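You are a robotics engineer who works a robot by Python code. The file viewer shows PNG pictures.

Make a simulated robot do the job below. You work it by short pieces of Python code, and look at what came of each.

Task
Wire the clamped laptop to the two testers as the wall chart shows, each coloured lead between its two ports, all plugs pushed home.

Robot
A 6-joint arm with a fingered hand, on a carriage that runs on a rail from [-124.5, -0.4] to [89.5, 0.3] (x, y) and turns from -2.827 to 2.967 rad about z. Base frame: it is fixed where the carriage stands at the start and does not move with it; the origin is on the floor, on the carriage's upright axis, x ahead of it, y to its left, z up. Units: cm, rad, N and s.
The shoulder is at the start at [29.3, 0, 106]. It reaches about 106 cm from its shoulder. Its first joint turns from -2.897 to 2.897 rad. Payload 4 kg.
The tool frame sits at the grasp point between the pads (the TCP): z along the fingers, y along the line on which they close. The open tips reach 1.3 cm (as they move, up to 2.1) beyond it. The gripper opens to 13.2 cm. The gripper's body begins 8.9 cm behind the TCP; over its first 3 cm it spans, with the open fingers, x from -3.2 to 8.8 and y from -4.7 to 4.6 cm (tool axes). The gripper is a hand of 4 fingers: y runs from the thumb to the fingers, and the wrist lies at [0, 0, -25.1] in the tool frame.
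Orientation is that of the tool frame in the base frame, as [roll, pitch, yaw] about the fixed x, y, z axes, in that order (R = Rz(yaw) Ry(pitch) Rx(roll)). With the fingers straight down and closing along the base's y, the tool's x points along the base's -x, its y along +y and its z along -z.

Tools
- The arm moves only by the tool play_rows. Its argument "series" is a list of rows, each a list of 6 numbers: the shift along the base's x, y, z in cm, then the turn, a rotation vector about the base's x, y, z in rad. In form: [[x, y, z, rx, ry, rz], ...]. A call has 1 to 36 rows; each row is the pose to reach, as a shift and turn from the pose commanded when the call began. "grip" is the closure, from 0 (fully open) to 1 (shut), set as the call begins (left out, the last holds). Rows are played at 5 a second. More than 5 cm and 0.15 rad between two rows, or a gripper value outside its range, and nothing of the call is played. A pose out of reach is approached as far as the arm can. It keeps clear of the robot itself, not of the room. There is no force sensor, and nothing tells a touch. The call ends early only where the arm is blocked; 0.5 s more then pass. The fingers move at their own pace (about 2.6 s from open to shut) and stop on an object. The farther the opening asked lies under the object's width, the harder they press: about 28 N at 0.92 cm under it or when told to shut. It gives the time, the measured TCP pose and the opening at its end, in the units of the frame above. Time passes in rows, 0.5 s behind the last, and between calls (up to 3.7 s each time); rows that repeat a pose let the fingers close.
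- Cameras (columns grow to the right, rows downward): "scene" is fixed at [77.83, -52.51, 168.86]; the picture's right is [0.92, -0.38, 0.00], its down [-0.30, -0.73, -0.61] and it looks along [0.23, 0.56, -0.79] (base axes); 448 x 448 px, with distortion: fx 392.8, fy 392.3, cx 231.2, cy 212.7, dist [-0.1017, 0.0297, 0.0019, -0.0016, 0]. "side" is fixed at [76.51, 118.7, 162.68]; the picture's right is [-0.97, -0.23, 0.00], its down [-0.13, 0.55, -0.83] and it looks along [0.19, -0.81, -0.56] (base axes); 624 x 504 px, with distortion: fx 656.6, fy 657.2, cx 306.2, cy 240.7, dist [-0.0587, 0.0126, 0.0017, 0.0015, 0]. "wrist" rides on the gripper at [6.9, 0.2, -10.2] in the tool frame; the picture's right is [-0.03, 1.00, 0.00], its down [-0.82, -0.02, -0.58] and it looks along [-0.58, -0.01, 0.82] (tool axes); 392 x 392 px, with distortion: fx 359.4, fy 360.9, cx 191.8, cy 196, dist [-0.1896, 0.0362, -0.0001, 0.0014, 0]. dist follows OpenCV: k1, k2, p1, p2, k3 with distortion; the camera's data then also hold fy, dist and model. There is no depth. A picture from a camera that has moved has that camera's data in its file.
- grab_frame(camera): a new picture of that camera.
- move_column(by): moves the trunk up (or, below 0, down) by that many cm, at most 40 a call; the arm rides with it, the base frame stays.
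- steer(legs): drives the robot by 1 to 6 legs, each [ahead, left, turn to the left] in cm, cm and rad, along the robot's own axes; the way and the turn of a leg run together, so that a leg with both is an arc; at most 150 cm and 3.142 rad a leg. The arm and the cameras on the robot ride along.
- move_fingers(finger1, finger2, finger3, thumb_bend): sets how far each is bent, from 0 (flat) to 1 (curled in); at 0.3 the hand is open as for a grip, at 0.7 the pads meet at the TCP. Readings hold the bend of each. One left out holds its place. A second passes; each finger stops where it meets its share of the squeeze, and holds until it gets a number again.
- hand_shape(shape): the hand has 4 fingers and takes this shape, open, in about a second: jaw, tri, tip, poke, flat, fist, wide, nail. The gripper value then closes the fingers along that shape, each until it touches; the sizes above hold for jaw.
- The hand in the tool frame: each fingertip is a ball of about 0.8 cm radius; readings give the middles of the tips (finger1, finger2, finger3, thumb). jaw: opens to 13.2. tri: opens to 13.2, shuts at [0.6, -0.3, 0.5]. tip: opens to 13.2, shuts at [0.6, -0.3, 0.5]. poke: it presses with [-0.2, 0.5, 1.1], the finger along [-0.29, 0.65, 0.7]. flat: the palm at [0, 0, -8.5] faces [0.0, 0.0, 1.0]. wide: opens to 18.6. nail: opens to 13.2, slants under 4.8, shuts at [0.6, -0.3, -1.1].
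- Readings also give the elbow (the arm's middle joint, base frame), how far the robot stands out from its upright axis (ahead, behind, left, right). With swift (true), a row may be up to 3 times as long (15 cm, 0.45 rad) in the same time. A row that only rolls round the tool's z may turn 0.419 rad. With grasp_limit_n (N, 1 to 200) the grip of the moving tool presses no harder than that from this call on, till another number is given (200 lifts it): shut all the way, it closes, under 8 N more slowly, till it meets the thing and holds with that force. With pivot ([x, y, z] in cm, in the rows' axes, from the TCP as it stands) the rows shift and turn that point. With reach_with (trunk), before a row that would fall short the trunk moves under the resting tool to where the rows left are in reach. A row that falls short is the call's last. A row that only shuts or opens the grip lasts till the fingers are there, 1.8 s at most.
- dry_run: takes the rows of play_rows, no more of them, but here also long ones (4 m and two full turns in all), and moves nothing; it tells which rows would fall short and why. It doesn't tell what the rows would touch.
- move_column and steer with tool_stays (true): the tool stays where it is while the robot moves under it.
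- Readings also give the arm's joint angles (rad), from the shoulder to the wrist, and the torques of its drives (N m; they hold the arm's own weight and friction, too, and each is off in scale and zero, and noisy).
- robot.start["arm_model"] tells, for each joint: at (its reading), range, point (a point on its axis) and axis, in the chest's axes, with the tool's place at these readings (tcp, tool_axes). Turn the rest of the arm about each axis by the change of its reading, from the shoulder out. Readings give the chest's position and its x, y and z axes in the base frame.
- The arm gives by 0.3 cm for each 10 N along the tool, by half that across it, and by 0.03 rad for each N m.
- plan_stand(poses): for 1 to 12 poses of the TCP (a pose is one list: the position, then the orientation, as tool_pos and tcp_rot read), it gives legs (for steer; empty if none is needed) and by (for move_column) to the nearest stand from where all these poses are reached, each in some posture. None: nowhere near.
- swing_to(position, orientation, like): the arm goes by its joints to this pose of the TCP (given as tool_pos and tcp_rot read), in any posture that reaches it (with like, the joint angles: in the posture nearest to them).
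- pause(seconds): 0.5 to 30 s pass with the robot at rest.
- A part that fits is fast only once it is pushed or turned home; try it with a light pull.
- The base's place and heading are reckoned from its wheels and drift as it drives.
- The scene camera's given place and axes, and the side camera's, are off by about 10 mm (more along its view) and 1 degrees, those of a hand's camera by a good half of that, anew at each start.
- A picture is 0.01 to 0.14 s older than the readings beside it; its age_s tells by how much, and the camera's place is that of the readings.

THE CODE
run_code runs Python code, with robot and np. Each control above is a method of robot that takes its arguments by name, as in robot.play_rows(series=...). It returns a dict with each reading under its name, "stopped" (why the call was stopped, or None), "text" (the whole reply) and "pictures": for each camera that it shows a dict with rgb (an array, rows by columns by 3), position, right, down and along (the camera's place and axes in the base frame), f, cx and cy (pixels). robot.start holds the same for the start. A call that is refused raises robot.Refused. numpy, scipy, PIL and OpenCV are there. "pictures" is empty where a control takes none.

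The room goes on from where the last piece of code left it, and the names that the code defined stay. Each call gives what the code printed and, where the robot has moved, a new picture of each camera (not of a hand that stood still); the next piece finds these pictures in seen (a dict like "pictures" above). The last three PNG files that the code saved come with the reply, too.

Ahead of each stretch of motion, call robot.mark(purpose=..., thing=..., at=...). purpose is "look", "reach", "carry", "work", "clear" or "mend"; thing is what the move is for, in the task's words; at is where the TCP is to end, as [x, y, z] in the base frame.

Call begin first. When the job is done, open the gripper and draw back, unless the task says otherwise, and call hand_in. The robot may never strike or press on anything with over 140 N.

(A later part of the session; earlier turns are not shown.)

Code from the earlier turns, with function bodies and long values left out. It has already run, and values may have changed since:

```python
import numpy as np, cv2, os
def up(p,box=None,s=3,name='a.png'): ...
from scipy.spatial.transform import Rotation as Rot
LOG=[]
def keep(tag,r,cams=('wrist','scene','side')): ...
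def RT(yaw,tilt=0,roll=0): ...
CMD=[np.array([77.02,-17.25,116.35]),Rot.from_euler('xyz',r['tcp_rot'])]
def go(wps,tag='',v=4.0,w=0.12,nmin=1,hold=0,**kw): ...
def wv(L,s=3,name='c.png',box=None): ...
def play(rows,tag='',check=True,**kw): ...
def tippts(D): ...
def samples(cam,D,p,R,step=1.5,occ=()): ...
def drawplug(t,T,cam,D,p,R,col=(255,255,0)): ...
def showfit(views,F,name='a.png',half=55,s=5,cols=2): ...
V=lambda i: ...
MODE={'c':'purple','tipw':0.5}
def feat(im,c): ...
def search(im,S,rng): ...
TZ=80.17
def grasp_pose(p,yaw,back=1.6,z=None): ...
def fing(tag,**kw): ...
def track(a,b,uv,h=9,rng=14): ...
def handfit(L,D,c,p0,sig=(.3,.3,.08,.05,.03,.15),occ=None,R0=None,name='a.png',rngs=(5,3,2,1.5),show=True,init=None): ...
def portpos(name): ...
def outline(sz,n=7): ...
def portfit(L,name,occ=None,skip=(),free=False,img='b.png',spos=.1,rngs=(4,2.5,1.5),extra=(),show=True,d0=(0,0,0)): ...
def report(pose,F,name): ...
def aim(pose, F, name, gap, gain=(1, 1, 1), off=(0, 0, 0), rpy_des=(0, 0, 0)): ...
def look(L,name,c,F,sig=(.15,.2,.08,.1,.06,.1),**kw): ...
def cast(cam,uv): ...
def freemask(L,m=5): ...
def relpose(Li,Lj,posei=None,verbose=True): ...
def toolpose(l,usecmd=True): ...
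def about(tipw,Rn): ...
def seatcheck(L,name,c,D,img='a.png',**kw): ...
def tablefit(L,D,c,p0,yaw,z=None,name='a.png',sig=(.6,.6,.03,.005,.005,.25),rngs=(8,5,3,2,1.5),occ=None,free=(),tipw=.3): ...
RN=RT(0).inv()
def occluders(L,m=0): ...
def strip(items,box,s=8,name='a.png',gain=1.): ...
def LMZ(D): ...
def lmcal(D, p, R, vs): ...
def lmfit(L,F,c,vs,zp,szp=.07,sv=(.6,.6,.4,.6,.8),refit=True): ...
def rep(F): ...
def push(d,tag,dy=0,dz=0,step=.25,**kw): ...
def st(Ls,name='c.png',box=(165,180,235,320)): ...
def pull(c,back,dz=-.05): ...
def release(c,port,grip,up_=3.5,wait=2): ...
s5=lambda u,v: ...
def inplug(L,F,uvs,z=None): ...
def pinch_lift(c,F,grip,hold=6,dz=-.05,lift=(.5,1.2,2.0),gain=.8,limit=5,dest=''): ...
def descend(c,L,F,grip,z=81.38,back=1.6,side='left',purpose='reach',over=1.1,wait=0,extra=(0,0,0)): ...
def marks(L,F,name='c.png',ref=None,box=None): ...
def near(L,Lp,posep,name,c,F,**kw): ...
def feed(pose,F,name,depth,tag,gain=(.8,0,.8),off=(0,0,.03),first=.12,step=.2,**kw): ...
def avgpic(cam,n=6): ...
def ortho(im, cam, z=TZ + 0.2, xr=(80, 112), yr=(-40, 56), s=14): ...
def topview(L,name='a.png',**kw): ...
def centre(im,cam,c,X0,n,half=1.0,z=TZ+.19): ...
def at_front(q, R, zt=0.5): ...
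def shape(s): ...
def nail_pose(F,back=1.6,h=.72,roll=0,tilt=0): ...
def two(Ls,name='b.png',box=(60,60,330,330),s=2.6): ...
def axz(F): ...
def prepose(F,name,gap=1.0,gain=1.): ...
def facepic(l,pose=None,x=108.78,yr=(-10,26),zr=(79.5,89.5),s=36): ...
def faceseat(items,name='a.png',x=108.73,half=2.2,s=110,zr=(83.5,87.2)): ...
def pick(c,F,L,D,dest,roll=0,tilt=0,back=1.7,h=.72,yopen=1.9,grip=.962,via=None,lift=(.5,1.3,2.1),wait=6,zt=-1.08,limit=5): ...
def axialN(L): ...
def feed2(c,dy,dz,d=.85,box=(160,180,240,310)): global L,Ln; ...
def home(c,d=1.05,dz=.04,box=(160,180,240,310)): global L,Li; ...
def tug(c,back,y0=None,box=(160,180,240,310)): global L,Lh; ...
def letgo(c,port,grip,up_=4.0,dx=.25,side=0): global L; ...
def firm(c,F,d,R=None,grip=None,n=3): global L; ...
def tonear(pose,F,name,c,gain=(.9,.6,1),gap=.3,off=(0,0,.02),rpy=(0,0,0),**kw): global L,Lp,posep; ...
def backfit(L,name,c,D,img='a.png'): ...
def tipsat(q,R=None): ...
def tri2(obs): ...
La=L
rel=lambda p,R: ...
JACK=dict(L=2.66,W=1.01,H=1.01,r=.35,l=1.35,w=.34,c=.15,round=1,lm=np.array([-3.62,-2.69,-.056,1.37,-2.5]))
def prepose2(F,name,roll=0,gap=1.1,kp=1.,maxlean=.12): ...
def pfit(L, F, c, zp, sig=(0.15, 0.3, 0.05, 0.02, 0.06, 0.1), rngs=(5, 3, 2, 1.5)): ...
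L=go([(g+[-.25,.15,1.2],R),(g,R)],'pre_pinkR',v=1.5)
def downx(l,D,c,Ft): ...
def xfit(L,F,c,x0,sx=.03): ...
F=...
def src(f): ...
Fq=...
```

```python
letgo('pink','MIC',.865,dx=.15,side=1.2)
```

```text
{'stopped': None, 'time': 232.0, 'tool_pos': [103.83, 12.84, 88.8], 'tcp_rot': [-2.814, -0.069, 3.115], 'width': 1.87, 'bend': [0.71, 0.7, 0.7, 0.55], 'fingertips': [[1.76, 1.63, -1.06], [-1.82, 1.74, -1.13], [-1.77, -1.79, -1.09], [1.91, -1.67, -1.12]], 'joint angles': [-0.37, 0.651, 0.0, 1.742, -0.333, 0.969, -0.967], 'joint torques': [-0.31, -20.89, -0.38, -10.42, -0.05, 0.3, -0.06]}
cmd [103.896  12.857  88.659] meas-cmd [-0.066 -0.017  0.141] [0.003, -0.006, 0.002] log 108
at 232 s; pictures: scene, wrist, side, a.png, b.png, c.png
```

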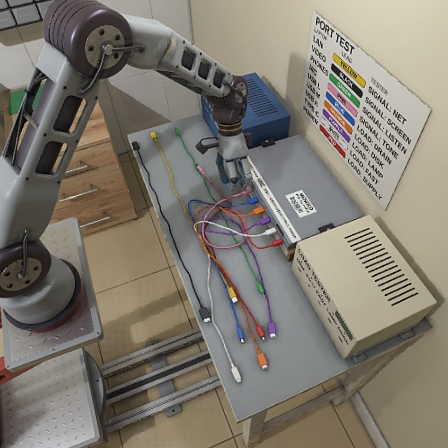

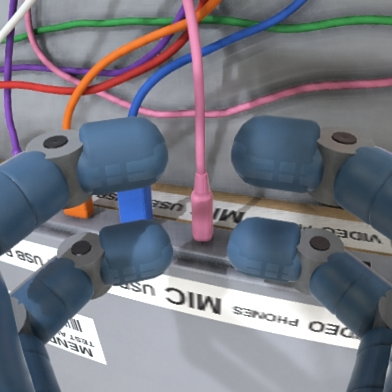

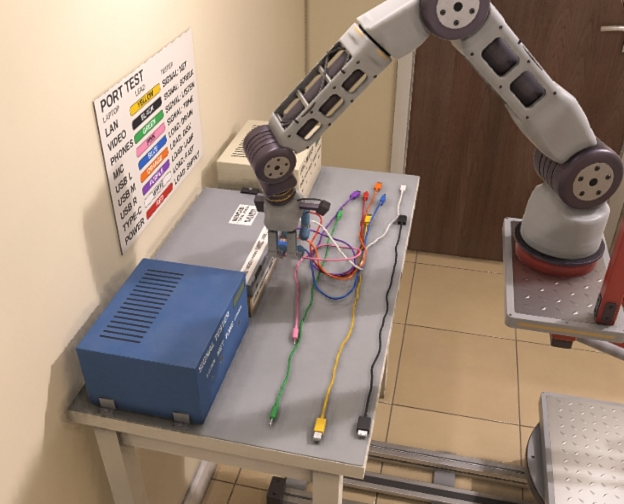

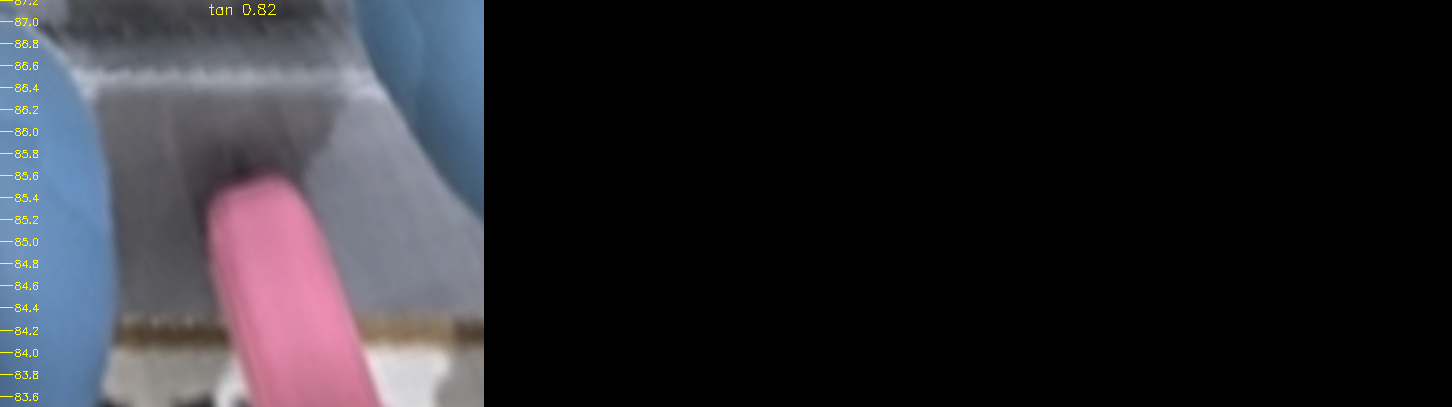

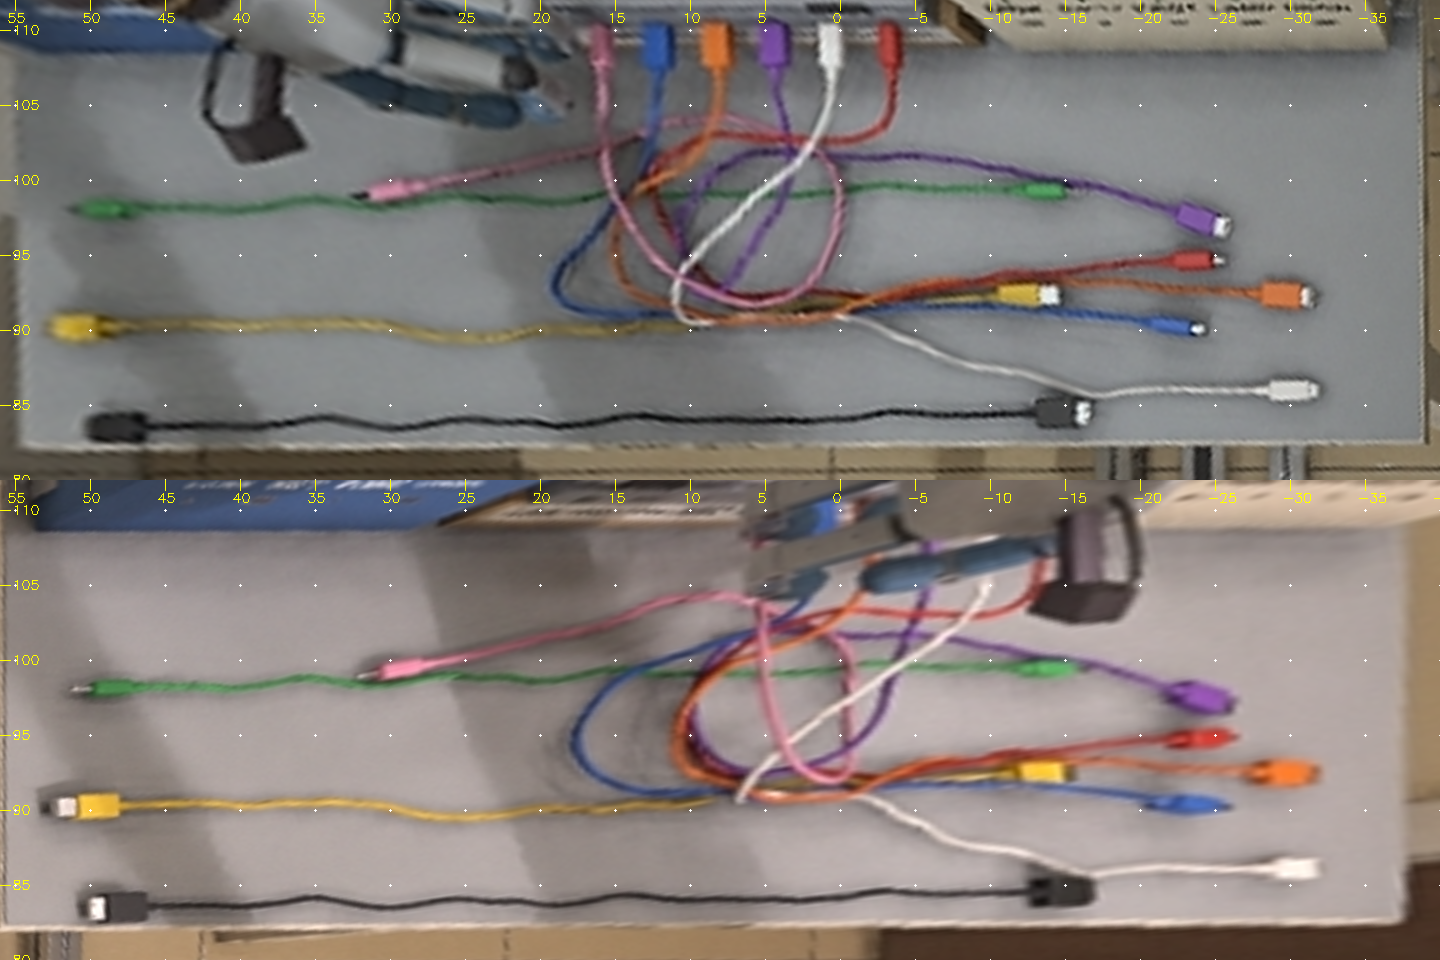

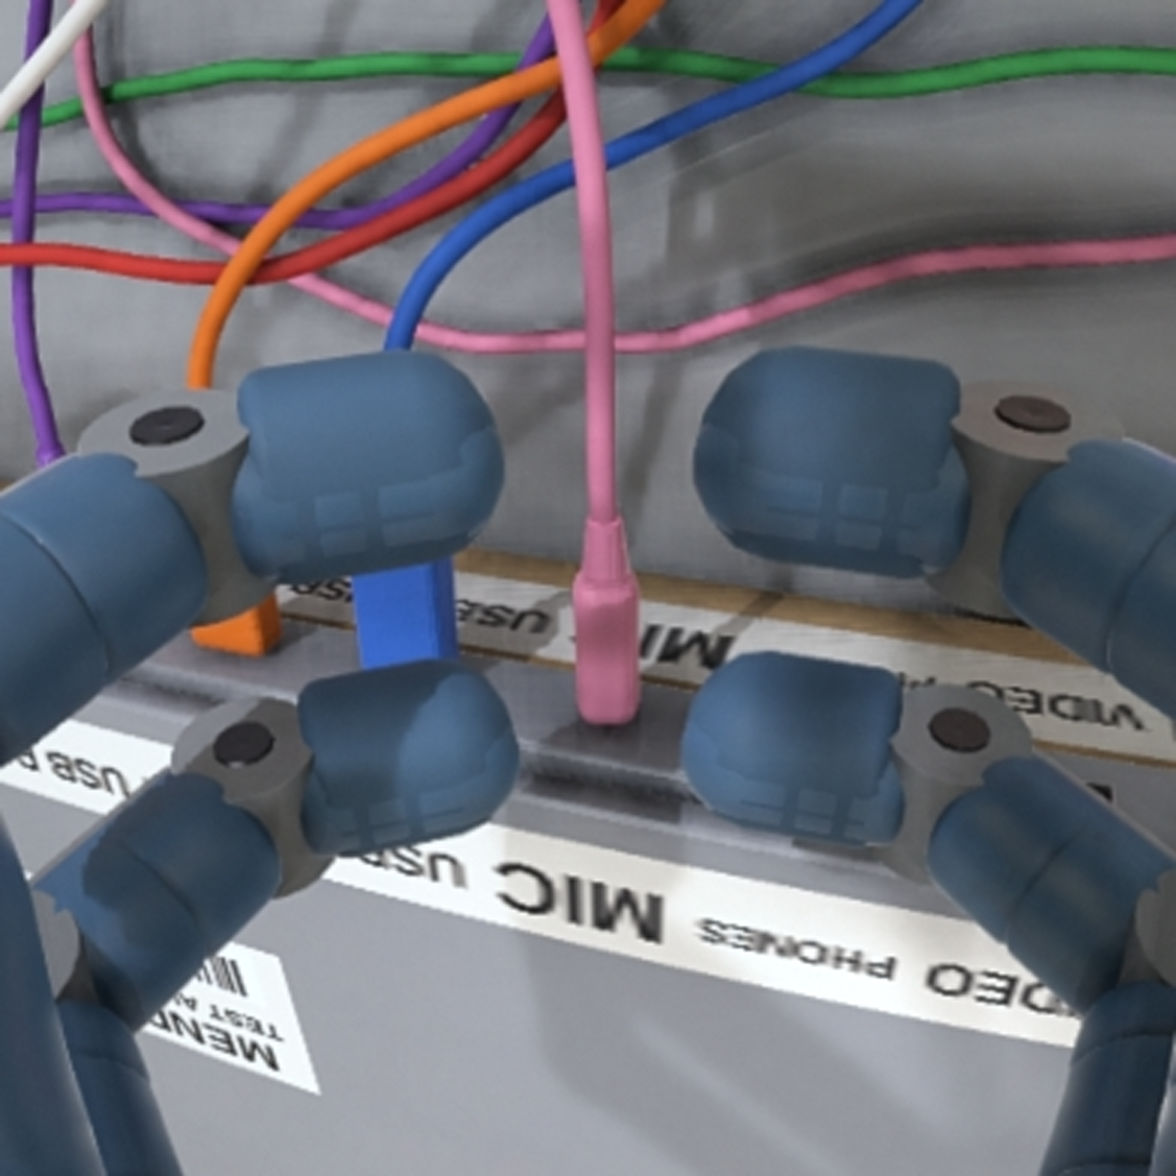

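```python
for i in range(84,len(LOG)):
    l=LOG[i];print(i,l.get('tag'),np.round(l['cmd'][0],2) if 'cmd' in l else None,np.round((l['cmd'][1]*RT(0).inv()).as_euler('xyz'),2) if 'cmd' in l else None,l['r']['width'],l['r']['time'])
print(LOG[-1].keys())
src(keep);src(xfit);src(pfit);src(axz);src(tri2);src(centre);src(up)
faceseat([(108,8.35),(108,4.75),(108,11.95)])
```

```text
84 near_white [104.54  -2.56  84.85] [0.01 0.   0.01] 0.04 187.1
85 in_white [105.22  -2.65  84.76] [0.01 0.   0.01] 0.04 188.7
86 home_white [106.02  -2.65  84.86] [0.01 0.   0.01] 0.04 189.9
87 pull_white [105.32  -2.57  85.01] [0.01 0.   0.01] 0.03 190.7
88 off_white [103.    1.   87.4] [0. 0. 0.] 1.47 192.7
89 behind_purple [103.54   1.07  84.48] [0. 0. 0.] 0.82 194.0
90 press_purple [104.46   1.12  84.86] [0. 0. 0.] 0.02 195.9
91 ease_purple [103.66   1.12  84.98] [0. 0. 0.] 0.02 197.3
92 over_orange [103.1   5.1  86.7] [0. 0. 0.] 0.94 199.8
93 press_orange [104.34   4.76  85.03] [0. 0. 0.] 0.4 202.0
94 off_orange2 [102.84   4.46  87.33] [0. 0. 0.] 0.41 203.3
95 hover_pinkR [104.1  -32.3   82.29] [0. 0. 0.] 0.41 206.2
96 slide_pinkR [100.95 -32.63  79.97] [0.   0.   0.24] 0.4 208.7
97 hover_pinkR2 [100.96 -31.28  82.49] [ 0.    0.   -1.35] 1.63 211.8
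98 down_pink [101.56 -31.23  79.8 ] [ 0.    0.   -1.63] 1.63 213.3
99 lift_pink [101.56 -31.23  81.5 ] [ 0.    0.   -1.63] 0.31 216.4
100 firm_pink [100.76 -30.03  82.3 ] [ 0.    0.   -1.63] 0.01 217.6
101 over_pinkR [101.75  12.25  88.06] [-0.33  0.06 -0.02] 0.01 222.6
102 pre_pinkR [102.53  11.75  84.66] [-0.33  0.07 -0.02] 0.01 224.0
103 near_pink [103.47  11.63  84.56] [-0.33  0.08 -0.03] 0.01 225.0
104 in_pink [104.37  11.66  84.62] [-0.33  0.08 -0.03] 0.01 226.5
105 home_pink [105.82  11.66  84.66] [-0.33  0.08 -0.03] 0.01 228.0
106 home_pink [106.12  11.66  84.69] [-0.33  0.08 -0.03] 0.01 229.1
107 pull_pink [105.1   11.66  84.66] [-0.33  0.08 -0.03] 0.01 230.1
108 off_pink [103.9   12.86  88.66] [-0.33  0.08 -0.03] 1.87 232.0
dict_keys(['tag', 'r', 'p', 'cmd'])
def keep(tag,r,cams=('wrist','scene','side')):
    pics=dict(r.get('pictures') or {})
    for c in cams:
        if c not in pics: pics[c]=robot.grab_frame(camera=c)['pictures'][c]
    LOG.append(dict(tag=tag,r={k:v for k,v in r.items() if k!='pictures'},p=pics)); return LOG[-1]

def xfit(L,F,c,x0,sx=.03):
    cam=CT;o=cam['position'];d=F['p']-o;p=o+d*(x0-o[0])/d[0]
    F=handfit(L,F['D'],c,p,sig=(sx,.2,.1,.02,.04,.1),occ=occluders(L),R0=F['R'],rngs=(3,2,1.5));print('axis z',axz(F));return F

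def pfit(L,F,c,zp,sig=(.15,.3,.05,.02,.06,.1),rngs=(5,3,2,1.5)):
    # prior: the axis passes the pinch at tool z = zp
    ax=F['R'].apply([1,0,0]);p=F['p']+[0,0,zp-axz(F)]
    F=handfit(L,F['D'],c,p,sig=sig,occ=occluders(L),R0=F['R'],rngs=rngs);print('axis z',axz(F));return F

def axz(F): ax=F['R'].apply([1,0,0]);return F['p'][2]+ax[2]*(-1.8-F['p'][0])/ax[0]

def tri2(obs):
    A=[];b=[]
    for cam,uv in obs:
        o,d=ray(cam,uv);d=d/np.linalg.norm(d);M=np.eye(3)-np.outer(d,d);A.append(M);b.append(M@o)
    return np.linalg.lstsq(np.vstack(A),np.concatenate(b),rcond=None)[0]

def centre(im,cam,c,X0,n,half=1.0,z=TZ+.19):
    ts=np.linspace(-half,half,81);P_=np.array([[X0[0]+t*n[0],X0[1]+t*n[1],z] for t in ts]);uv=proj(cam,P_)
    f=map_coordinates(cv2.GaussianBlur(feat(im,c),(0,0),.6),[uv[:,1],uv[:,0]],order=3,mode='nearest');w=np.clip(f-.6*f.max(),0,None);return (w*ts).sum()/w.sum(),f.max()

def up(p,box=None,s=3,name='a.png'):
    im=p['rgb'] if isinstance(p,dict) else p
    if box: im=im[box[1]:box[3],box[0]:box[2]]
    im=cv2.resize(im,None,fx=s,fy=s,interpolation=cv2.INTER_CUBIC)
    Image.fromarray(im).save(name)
at 232 s; pictures: a.png
```

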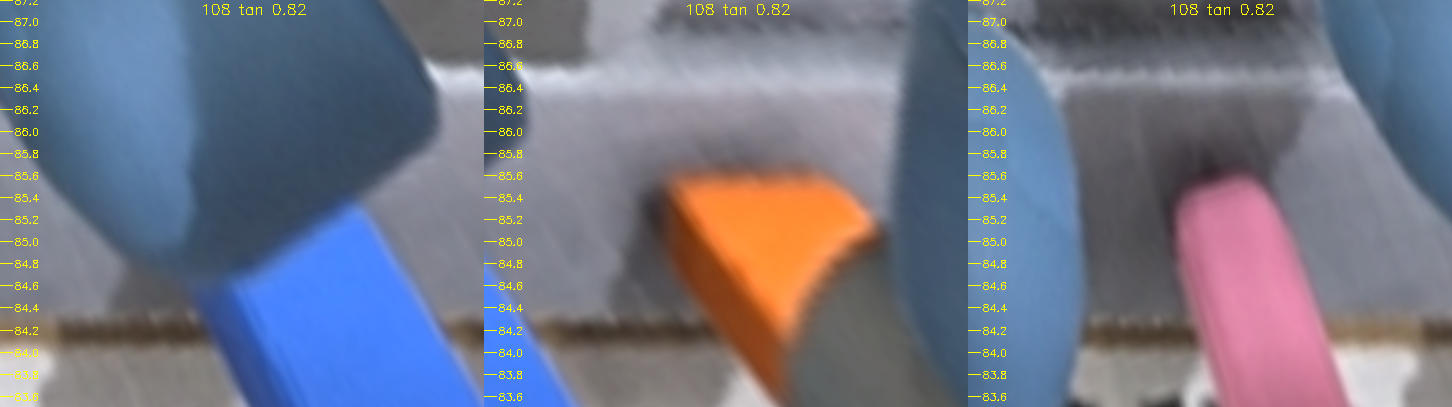

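```python
R=RT(-np.pi/2);g=at_front([99.4,-13.2,TZ+3.5],R,-1.08)
robot.mark(purpose='reach',thing='green lead, right plug',at=(g+[0,0,-2.6]).tolist())
MODE['tipw']=.3
L=go([([102.3,9.5,91.0],RT(-.2,0,-.22)),([100.2,-3,91.0],RT(-1.1)),([99.5,-10.2,87.0],RT(-1.52)),(g,R)],'hover_greenR',grip=.885,grasp_limit_n=200)
Ft=tablefit(L,JACK,'green',[99.4,-14.9],-np.pi/2);wv(L)
```

```text
{'stopped': None, 'time': 235.9, 'tool_pos': [99.45, -11.36, 82.61], 'tcp_rot': [3.14, 0.005, 1.576], 'width': 1.41, 'bend': [0.71, 0.71, 0.71, 0.56], 'fingertips': [[1.78, 1.51, -1.09], [-1.76, 1.59, -1.01], [-1.82, -1.44, -1.09], [1.86, -1.47, -1.02]], 'joint angles': [0.236, 0.595, 0.0, 2.049, -0.01, 0.497, -0.232], 'joint torques': [-0.14, -19.28, -0.17, -7.4, -0.02, -0.12, 0.08]}
cmd [ 99.4  -11.4   82.59] meas-cmd [0.05 0.04 0.02] [-0.005, -0.002, 0.005] log 109
{'L': 2.66, 'W': 1.01, 'H': 1.01, 'r': 0.35, 'l': 1.35, 'w': 0.34, 'c': 0.15, 'round': 1.0} p [ 99.27  -15.117  80.686] rpy [ 0.     0.    -1.609] sd [0.035 0.017 0.03  0.005 0.005 0.015] rms 0.17
at 236 s; pictures: scene, wrist, side, a.png, c.png
```

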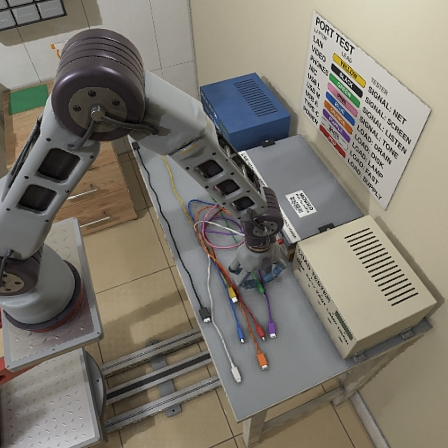

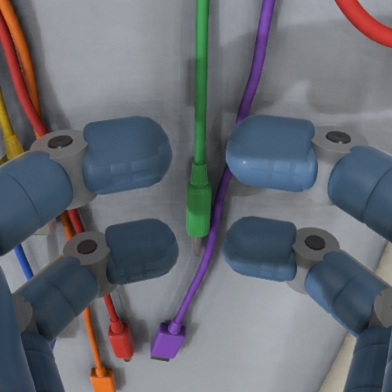

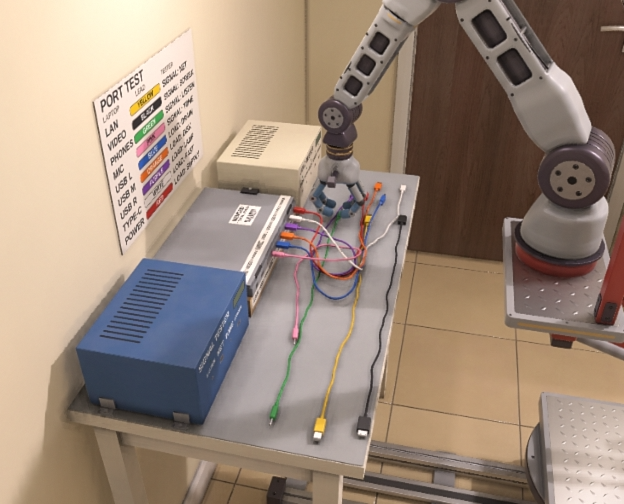

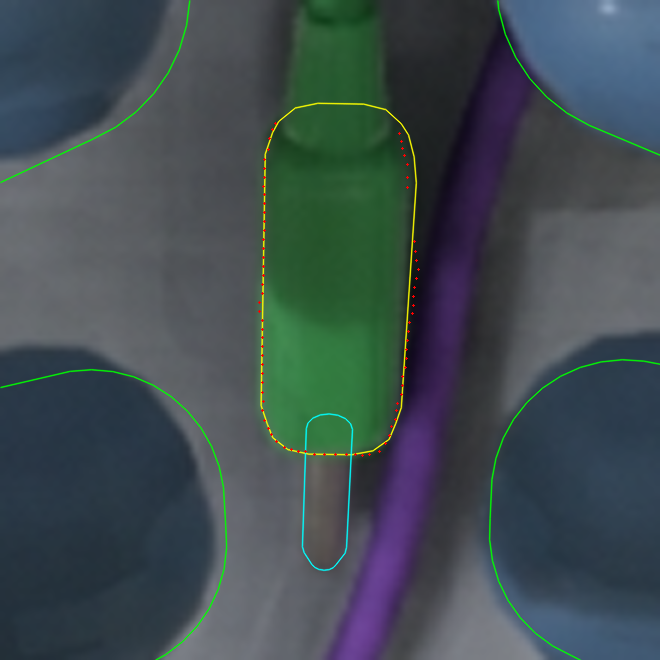

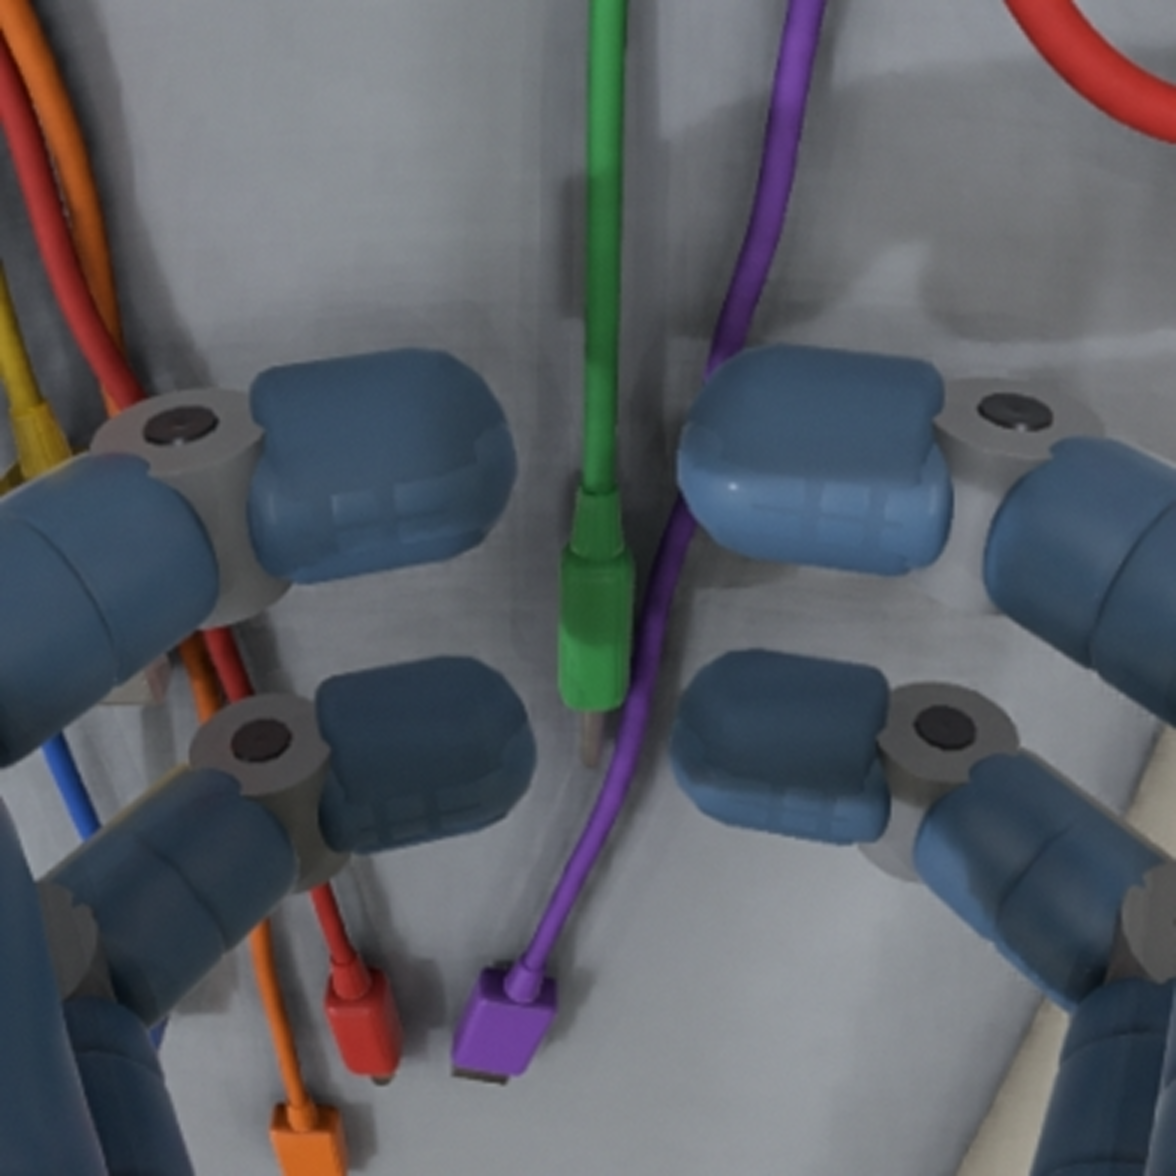

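```python
def pick(c,F,L,D,dest,roll=0,tilt=0,back=1.7,h=.72,yopen=1.9,grip=.962,via=None,lift=(.5,1.3,2.1),wait=6,zt=-1.08,limit=5,opn=None):
    global La
    ycl=D['W']/2+.57
    g,R=nail_pose(F,back=back,h=h+abs(roll)*yopen,roll=roll,tilt=tilt);g=g+R.apply([0,0,-1.08-zt]);e=CMD[0]-toolpose(L)[0];e[2]=0;g=g+.5*e
    kw=dict(grip=opn) if opn else {}
    La=go((via(g,R) if via else [(g+[0,0,1.0],R)])+[(g+[0,0,-.03],R)],'down_'+c,v=.9,**kw)
    robot.mark(purpose='carry',thing='%s lead, plug to %s'%(c,dest),at=(portpos(dest)[0]+[-5.4,0,-.6]).tolist())
    dz=-abs(roll)*(yopen-ycl)-.02
    rows=[[0,0,dz*.3,0,0,0],[0,0,dz*.7,0,0,0]]+[[0,0,dz,0,0,0]]*(wait-2)+[[0,0,q,0,0,0] for q in lift]
    L=play(rows,'lift_'+c,grip=grip,grasp_limit_n=limit);two([La,L]);MODE['tipw']=.3
    F=handfit(L,D,c,[-1.8-back,0,zt+.08+h+abs(roll)*ycl-D['H']/2+.1],sig=(.3,.3,.2,.15,.1,.1),occ=occluders(L),R0=RN*Rot.from_euler('xyz',[-roll,tilt,0]));print('axis z',axz(F));return L,F
print(RN.as_matrix())
Ft_g=Ft
L,F=pick('green',Ft,L,JACK,'PHONES',roll=.22,yopen=1.7,grip=.975,opn=.868)
```

```text
[[-1.  0.  0.]
 [ 0.  1.  0.]
 [ 0.  0. -1.]]
{'stopped': None, 'time': 237.4, 'tool_pos': [99.51, -11.59, 80.17], 'tcp_rot': [2.918, -0.001, 1.535], 'width': 1.57, 'bend': [0.71, 0.7, 0.7, 0.55], 'fingertips': [[1.8, 1.6, -1.08], [-1.76, 1.59, -1.01], [-1.76, -1.7, -1.16], [1.85, -1.65, -1.02]], 'joint angles': [0.269, 0.597, 0.0, 2.204, 0.394, 0.134, -0.618], 'joint torques': [0.3, -18.73, -0.35, -6.16, 0.15, -0.27, -0.02]}
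cmd [ 99.681 -11.644  80.18 ] meas-cmd [-0.171  0.054 -0.01 ] [0.001, -0.004, 0.003] log 110
{'stopped': None, 'time': 240.4, 'tool_pos': [99.59, -11.6, 82.28], 'tcp_rot': [2.917, -0.001, 1.532], 'width': 0.64, 'bend': [0.76, 0.73, 0.74, 0.88], 'fingertips': [[1.83, 0.72, -1.19], [-1.8, 1.1, -1.12], [-1.75, -1.02, -1.09], [1.96, -0.8, -1.26]], 'joint angles': [0.269, 0.548, 0.0, 2.204, 0.295, 0.18, -0.517], 'joint torques': [-0.08, -17.55, -0.3, -7.53, 0.02, -0.2, 0.07]}
cmd [ 99.681 -11.644  82.28 ] meas-cmd [-0.091  0.044 -0.   ] [0.001, -0.005, -0.0] log 111
in hand p [-3.488 -0.045 -0.395] rpy(level hand) [-0.207 -0.011  0.01 ] sd [0.172 0.041 0.149 0.1   0.023 0.011] rms 0.14
axis z -0.37579531408174055
at 240 s; pictures: scene, wrist, side, b.png, a.png
```

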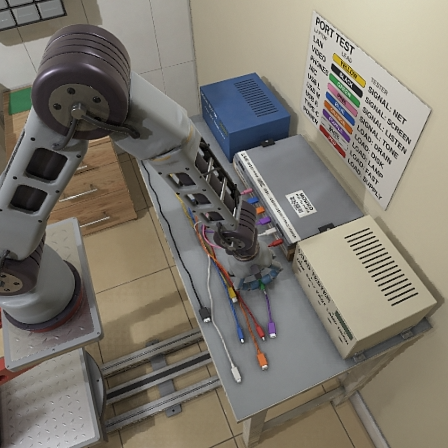

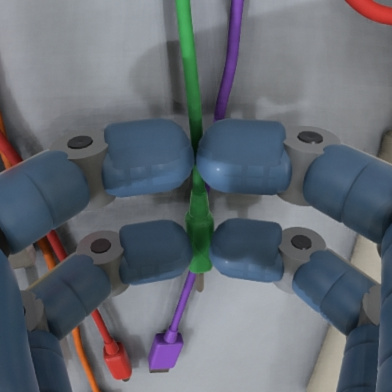

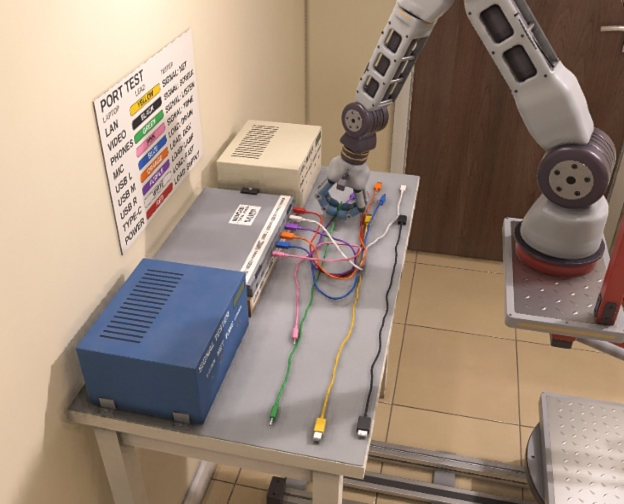

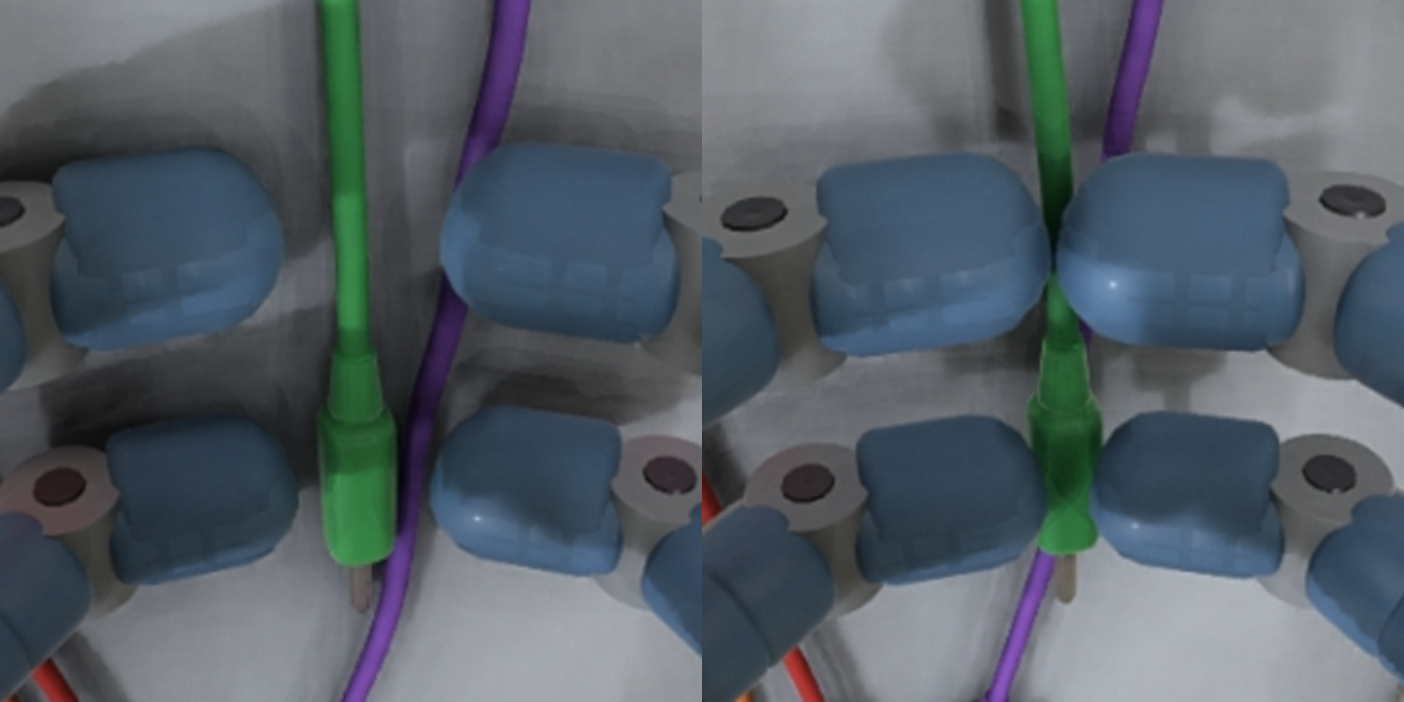

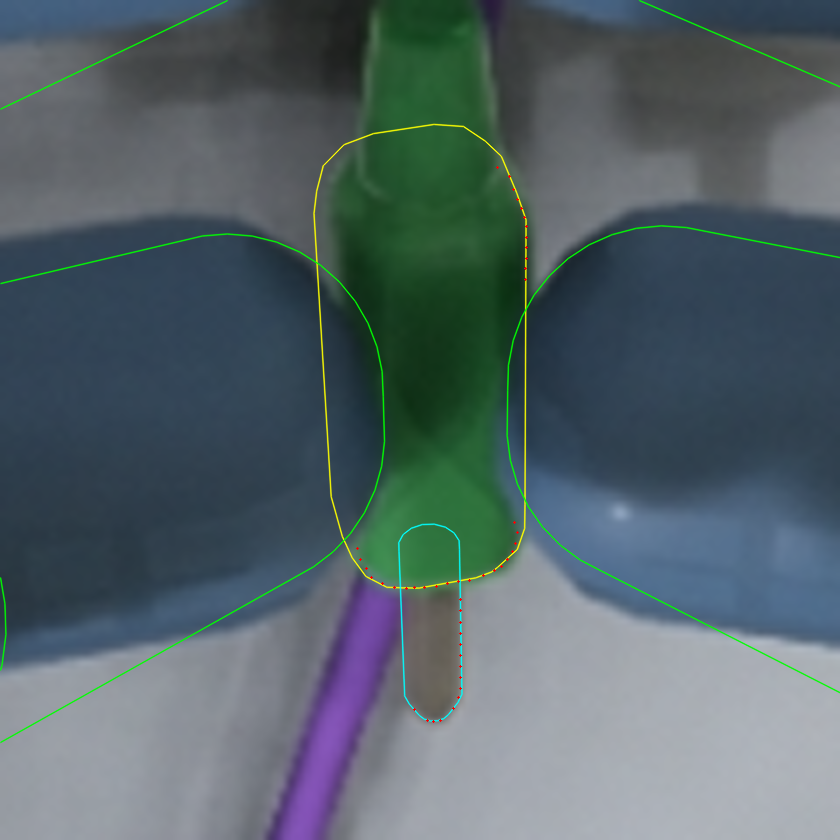

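```python
F=firm('green',F,[-.6,.6,.6],R=RT(-1.52,0,.08),grip=1.0)
qx=downx(La,JACK,'green',Ft_g)
```

```text
{'stopped': None, 'time': 241.5, 'tool_pos': [99.15, -10.87, 82.76], 'tcp_rot': [3.058, -0.002, 1.623], 'width': 0.38, 'bend': [0.77, 0.74, 0.74, 0.9], 'fingertips': [[1.82, 0.42, -1.38], [-1.73, 0.95, -1.02], [-1.78, -1.17, -1.22], [1.89, -0.64, -1.39]], 'joint angles': [0.246, 0.559, 0.0, 2.122, 0.072, 0.38, -0.363], 'joint torques': [0.21, -18.32, 0.14, -8.18, 0.18, -0.19, -0.04]}
cmd [ 99.081 -11.044  82.88 ] meas-cmd [ 0.069  0.174 -0.12 ] [0.002, -0.003, 0.001] log 112
in hand p [-3.515 -0.077 -0.381] rpy(level hand) [-0.191 -0.01   0.002] sd [0.124 0.029 0.11  0.096 0.027 0.01 ] rms 0.15
axis z -0.36497953422146895
{'L': 2.66, 'W': 1.01, 'H': 1.01, 'r': 0.35, 'l': 1.35, 'w': 0.34, 'c': 0.15, 'round': 1.0} p [ 99.186 -15.132  80.683] rpy [ 0.    -0.    -1.622] sd [0.031 0.017 0.02  0.005 0.005 0.012] rms 0.20
in hand at table [-3.545 -0.079 -0.547]
at 241 s; pictures: scene, wrist, side, a.png, b.png
```

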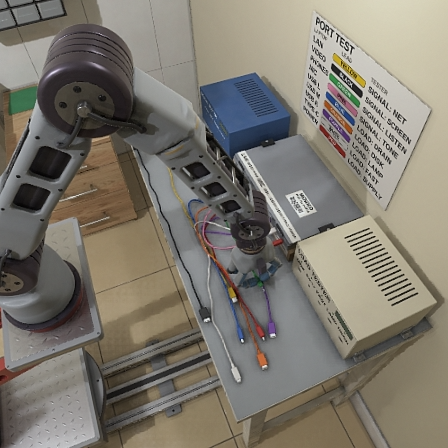

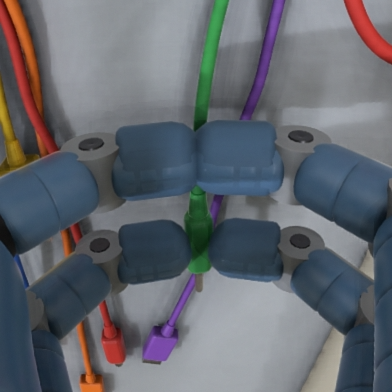

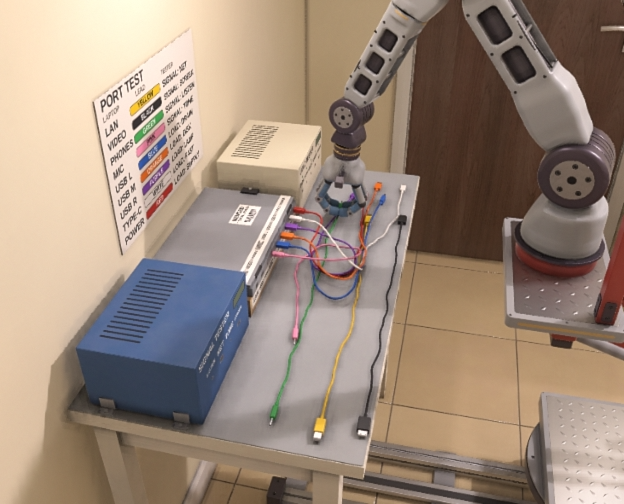

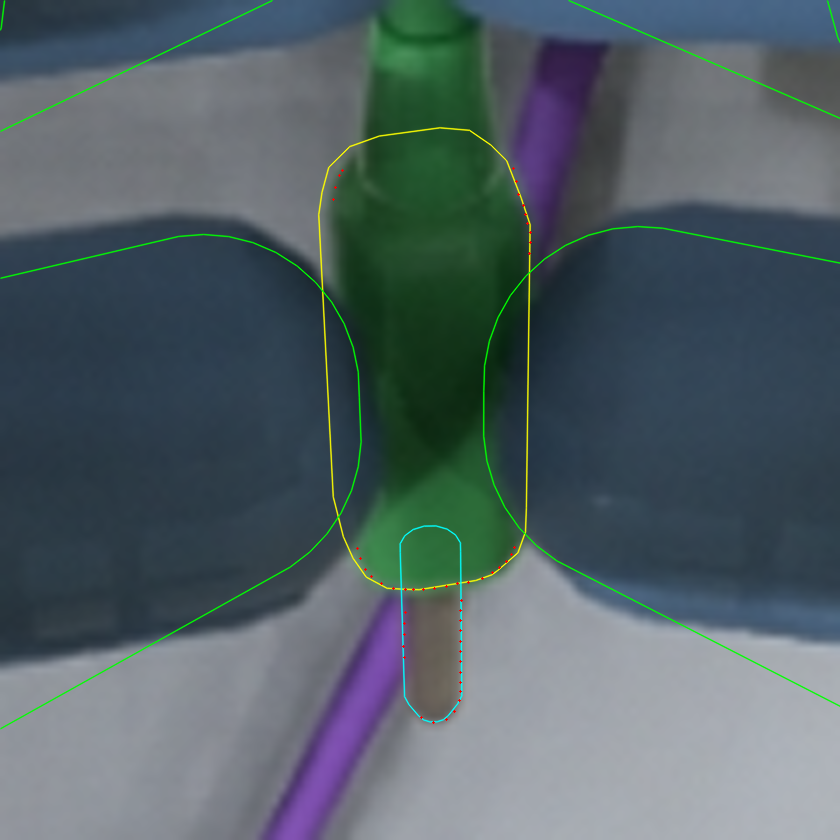

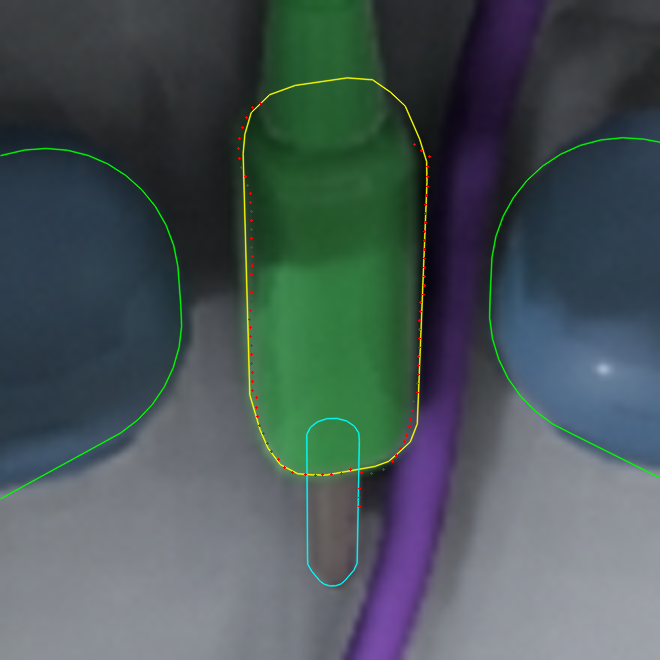

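```python
F=handfit(L,JACK,'green',[-3.545,-.06,-.4],sig=(.04,.2,.1,.03,.05,.1),occ=occluders(L),R0=RN);print(axz(F))
p1,R1=prepose2(F,'PHONES',roll=-.12,gap=1.1);print(p1)
robot.mark(purpose='carry',thing='green lead, plug to PHONES',at=p1.tolist())
L=go([([98.3,-9.0,87.5],RT(-1.35)),([97.5,-2,91.5],RT(-.9)),([98.5,8,91.5],RT(-.35,0,-.05)),(p1+[-1.0,0,3.4],R1)],'over_greenR',v=3.3)
F=handfit(L,JACK,'green',F['p'],sig=(.04,.2,.1,.03,.05,.1),occ=occluders(L),R0=F['R']);print(axz(F));topview(L,'b.png',s=15)
```

```text
in hand p [-3.543 -0.079 -0.362] rpy(level hand) [-0.004 -0.004 -0.001] sd [0.038 0.015 0.038 0.029 0.024 0.009] rms 0.20
-0.3545136041857722
[102.735  15.583  84.917]
{'stopped': None, 'time': 244.9, 'tool_pos': [101.64, 15.51, 88.42], 'tcp_rot': [-3.022, -0.005, 3.141], 'width': 0.38, 'bend': [0.77, 0.74, 0.74, 0.9], 'fingertips': [[1.82, 0.42, -1.38], [-1.73, 0.95, -1.02], [-1.78, -1.17, -1.22], [1.92, -0.61, -1.47]], 'joint angles': [-0.356, 0.562, 0.0, 1.89, -0.162, 0.745, -1.091], 'joint torques': [0.18, -20.16, -0.13, -9.25, 0.1, -0.03, 0.05]}
cmd [101.735  15.583  88.317] meas-cmd [-0.095 -0.073  0.103] [0.0, 0.001, -0.001] log 113
in hand p [-3.544 -0.045 -0.367] rpy(level hand) [-0.007 -0.03  -0.012] sd [0.038 0.014 0.038 0.029 0.021 0.008] rms 0.15
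-0.3141166644682357
at 246 s; pictures: scene, wrist, side, a.png, b.png
```

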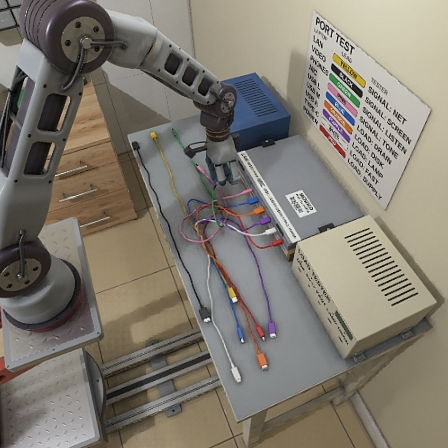

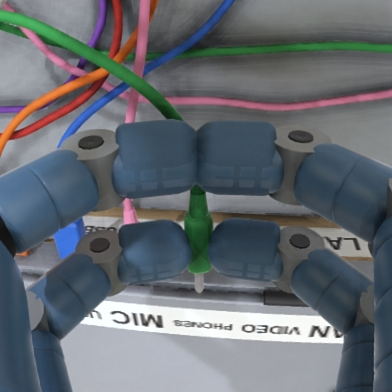

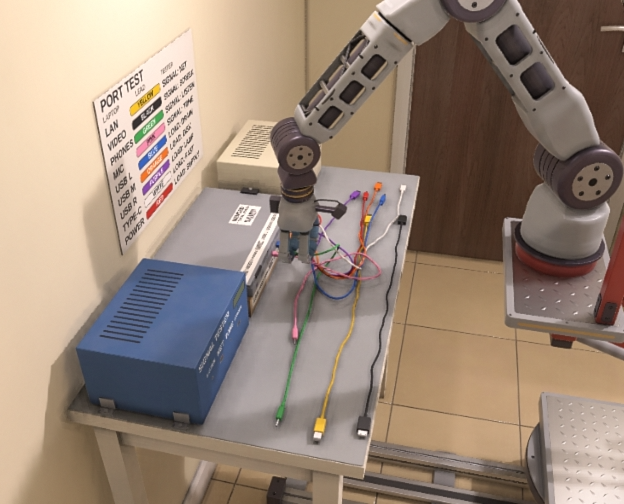

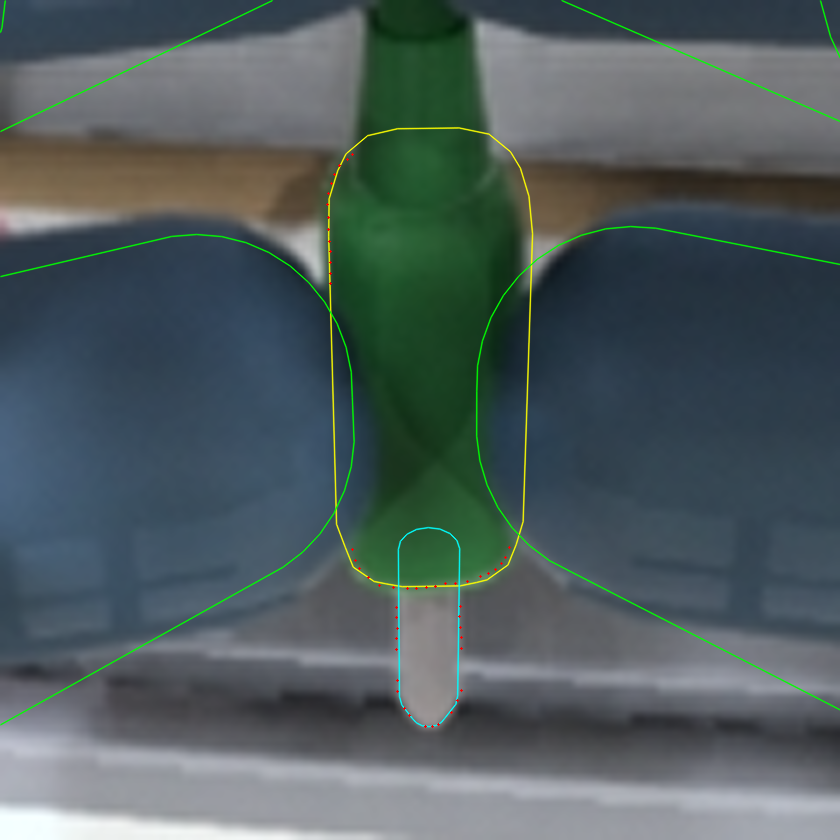

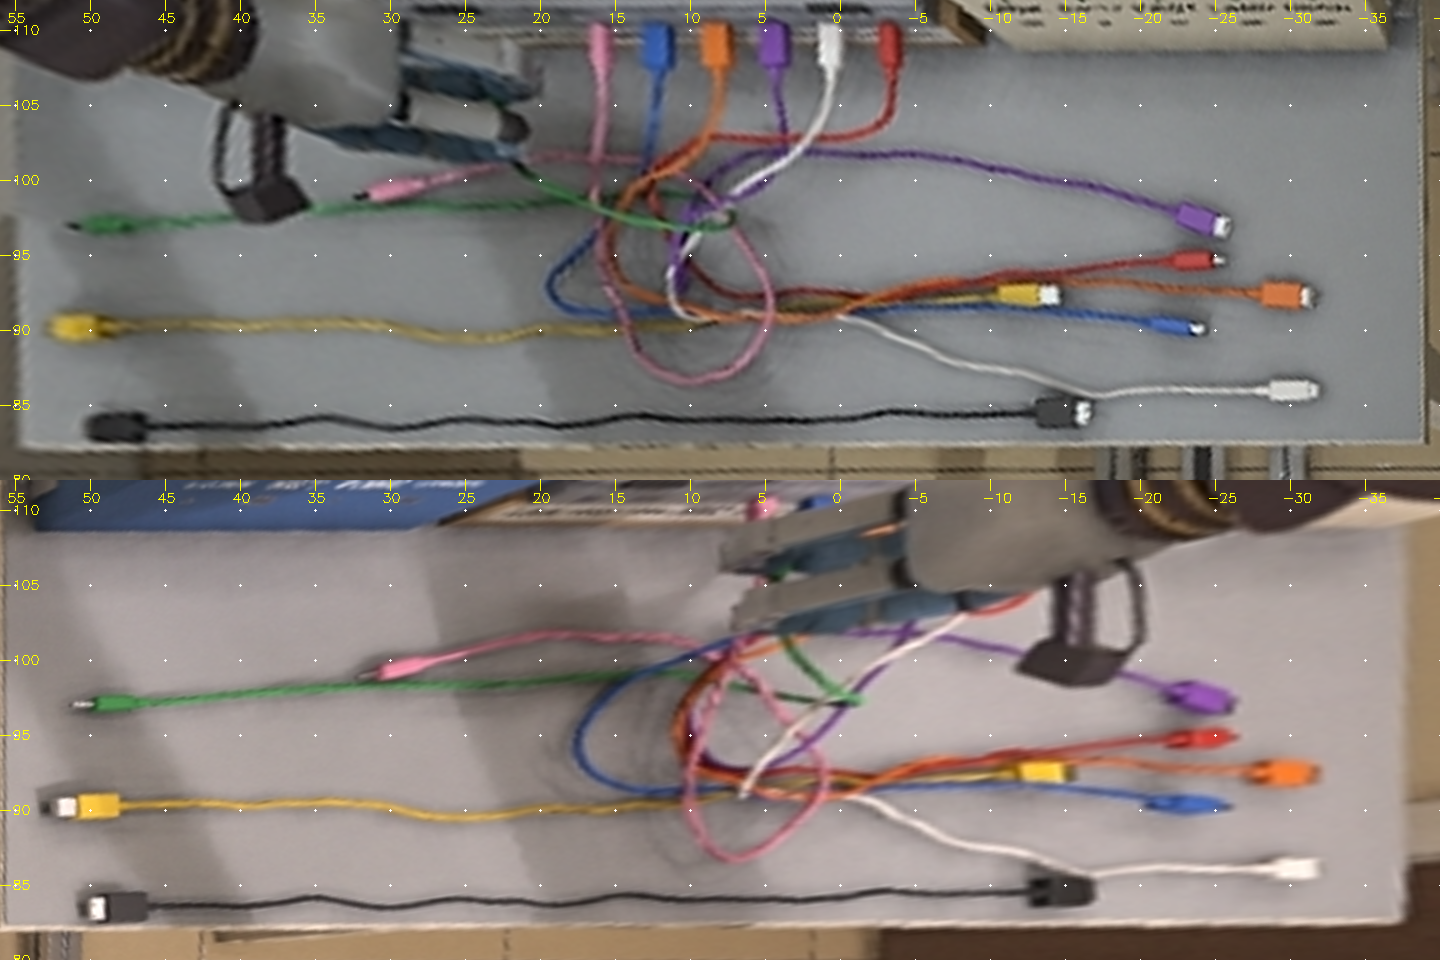

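```python
p1,R1=prepose2(F,'PHONES',roll=-.12,gap=1.1)
L=go([(p1+[-.3,0,.9],R1),(p1,R1)],'pre_greenR',v=1.3)
SEATED=['POWER','TYPEC','USBR','USBM','USBL','MIC']
pose,F=look(L,'PHONES','green',F,sig=(.04,.2,.1,.03,.05,.1),skip=SEATED);wv(L)
```

```text
{'stopped': None, 'time': 246.9, 'tool_pos': [102.64, 15.66, 85.0], 'tcp_rot': [-3.024, -0.024, -3.136], 'width': 0.38, 'bend': [0.77, 0.74, 0.74, 0.9], 'fingertips': [[1.82, 0.42, -1.38], [-1.73, 0.95, -1.02], [-1.78, -1.17, -1.22], [1.92, -0.61, -1.47]], 'joint angles': [-0.347, 0.639, 0.0, 1.859, -0.159, 0.714, -1.108], 'joint torques': [0.46, -20.92, -0.25, -8.76, -0.08, -0.05, -0.02]}
cmd [102.727  15.521  85.012] meas-cmd [-0.087  0.139 -0.012] [0.003, -0.007, -0.003] log 114
in hand p [-3.543 -0.041 -0.356] rpy(level hand) [-0.01  -0.03  -0.011] sd [0.038 0.028 0.046 0.029 0.037 0.014] rms 0.14
port fit: tool [102.614  15.585  84.957] shift [ 0.053  0.016 -0.033] sd [0.06  0.015 0.049] rot [ 0.  0. -0.] dsize [-0.002  0.   ] n 30 rms 0.21
tip - port [-1.215  0.054 -0.005] plug rpy [-0.129 -0.006 -0.002] body front - face -2.57
at 247 s; pictures: scene, wrist, side, a.png, b.png, c.png
```

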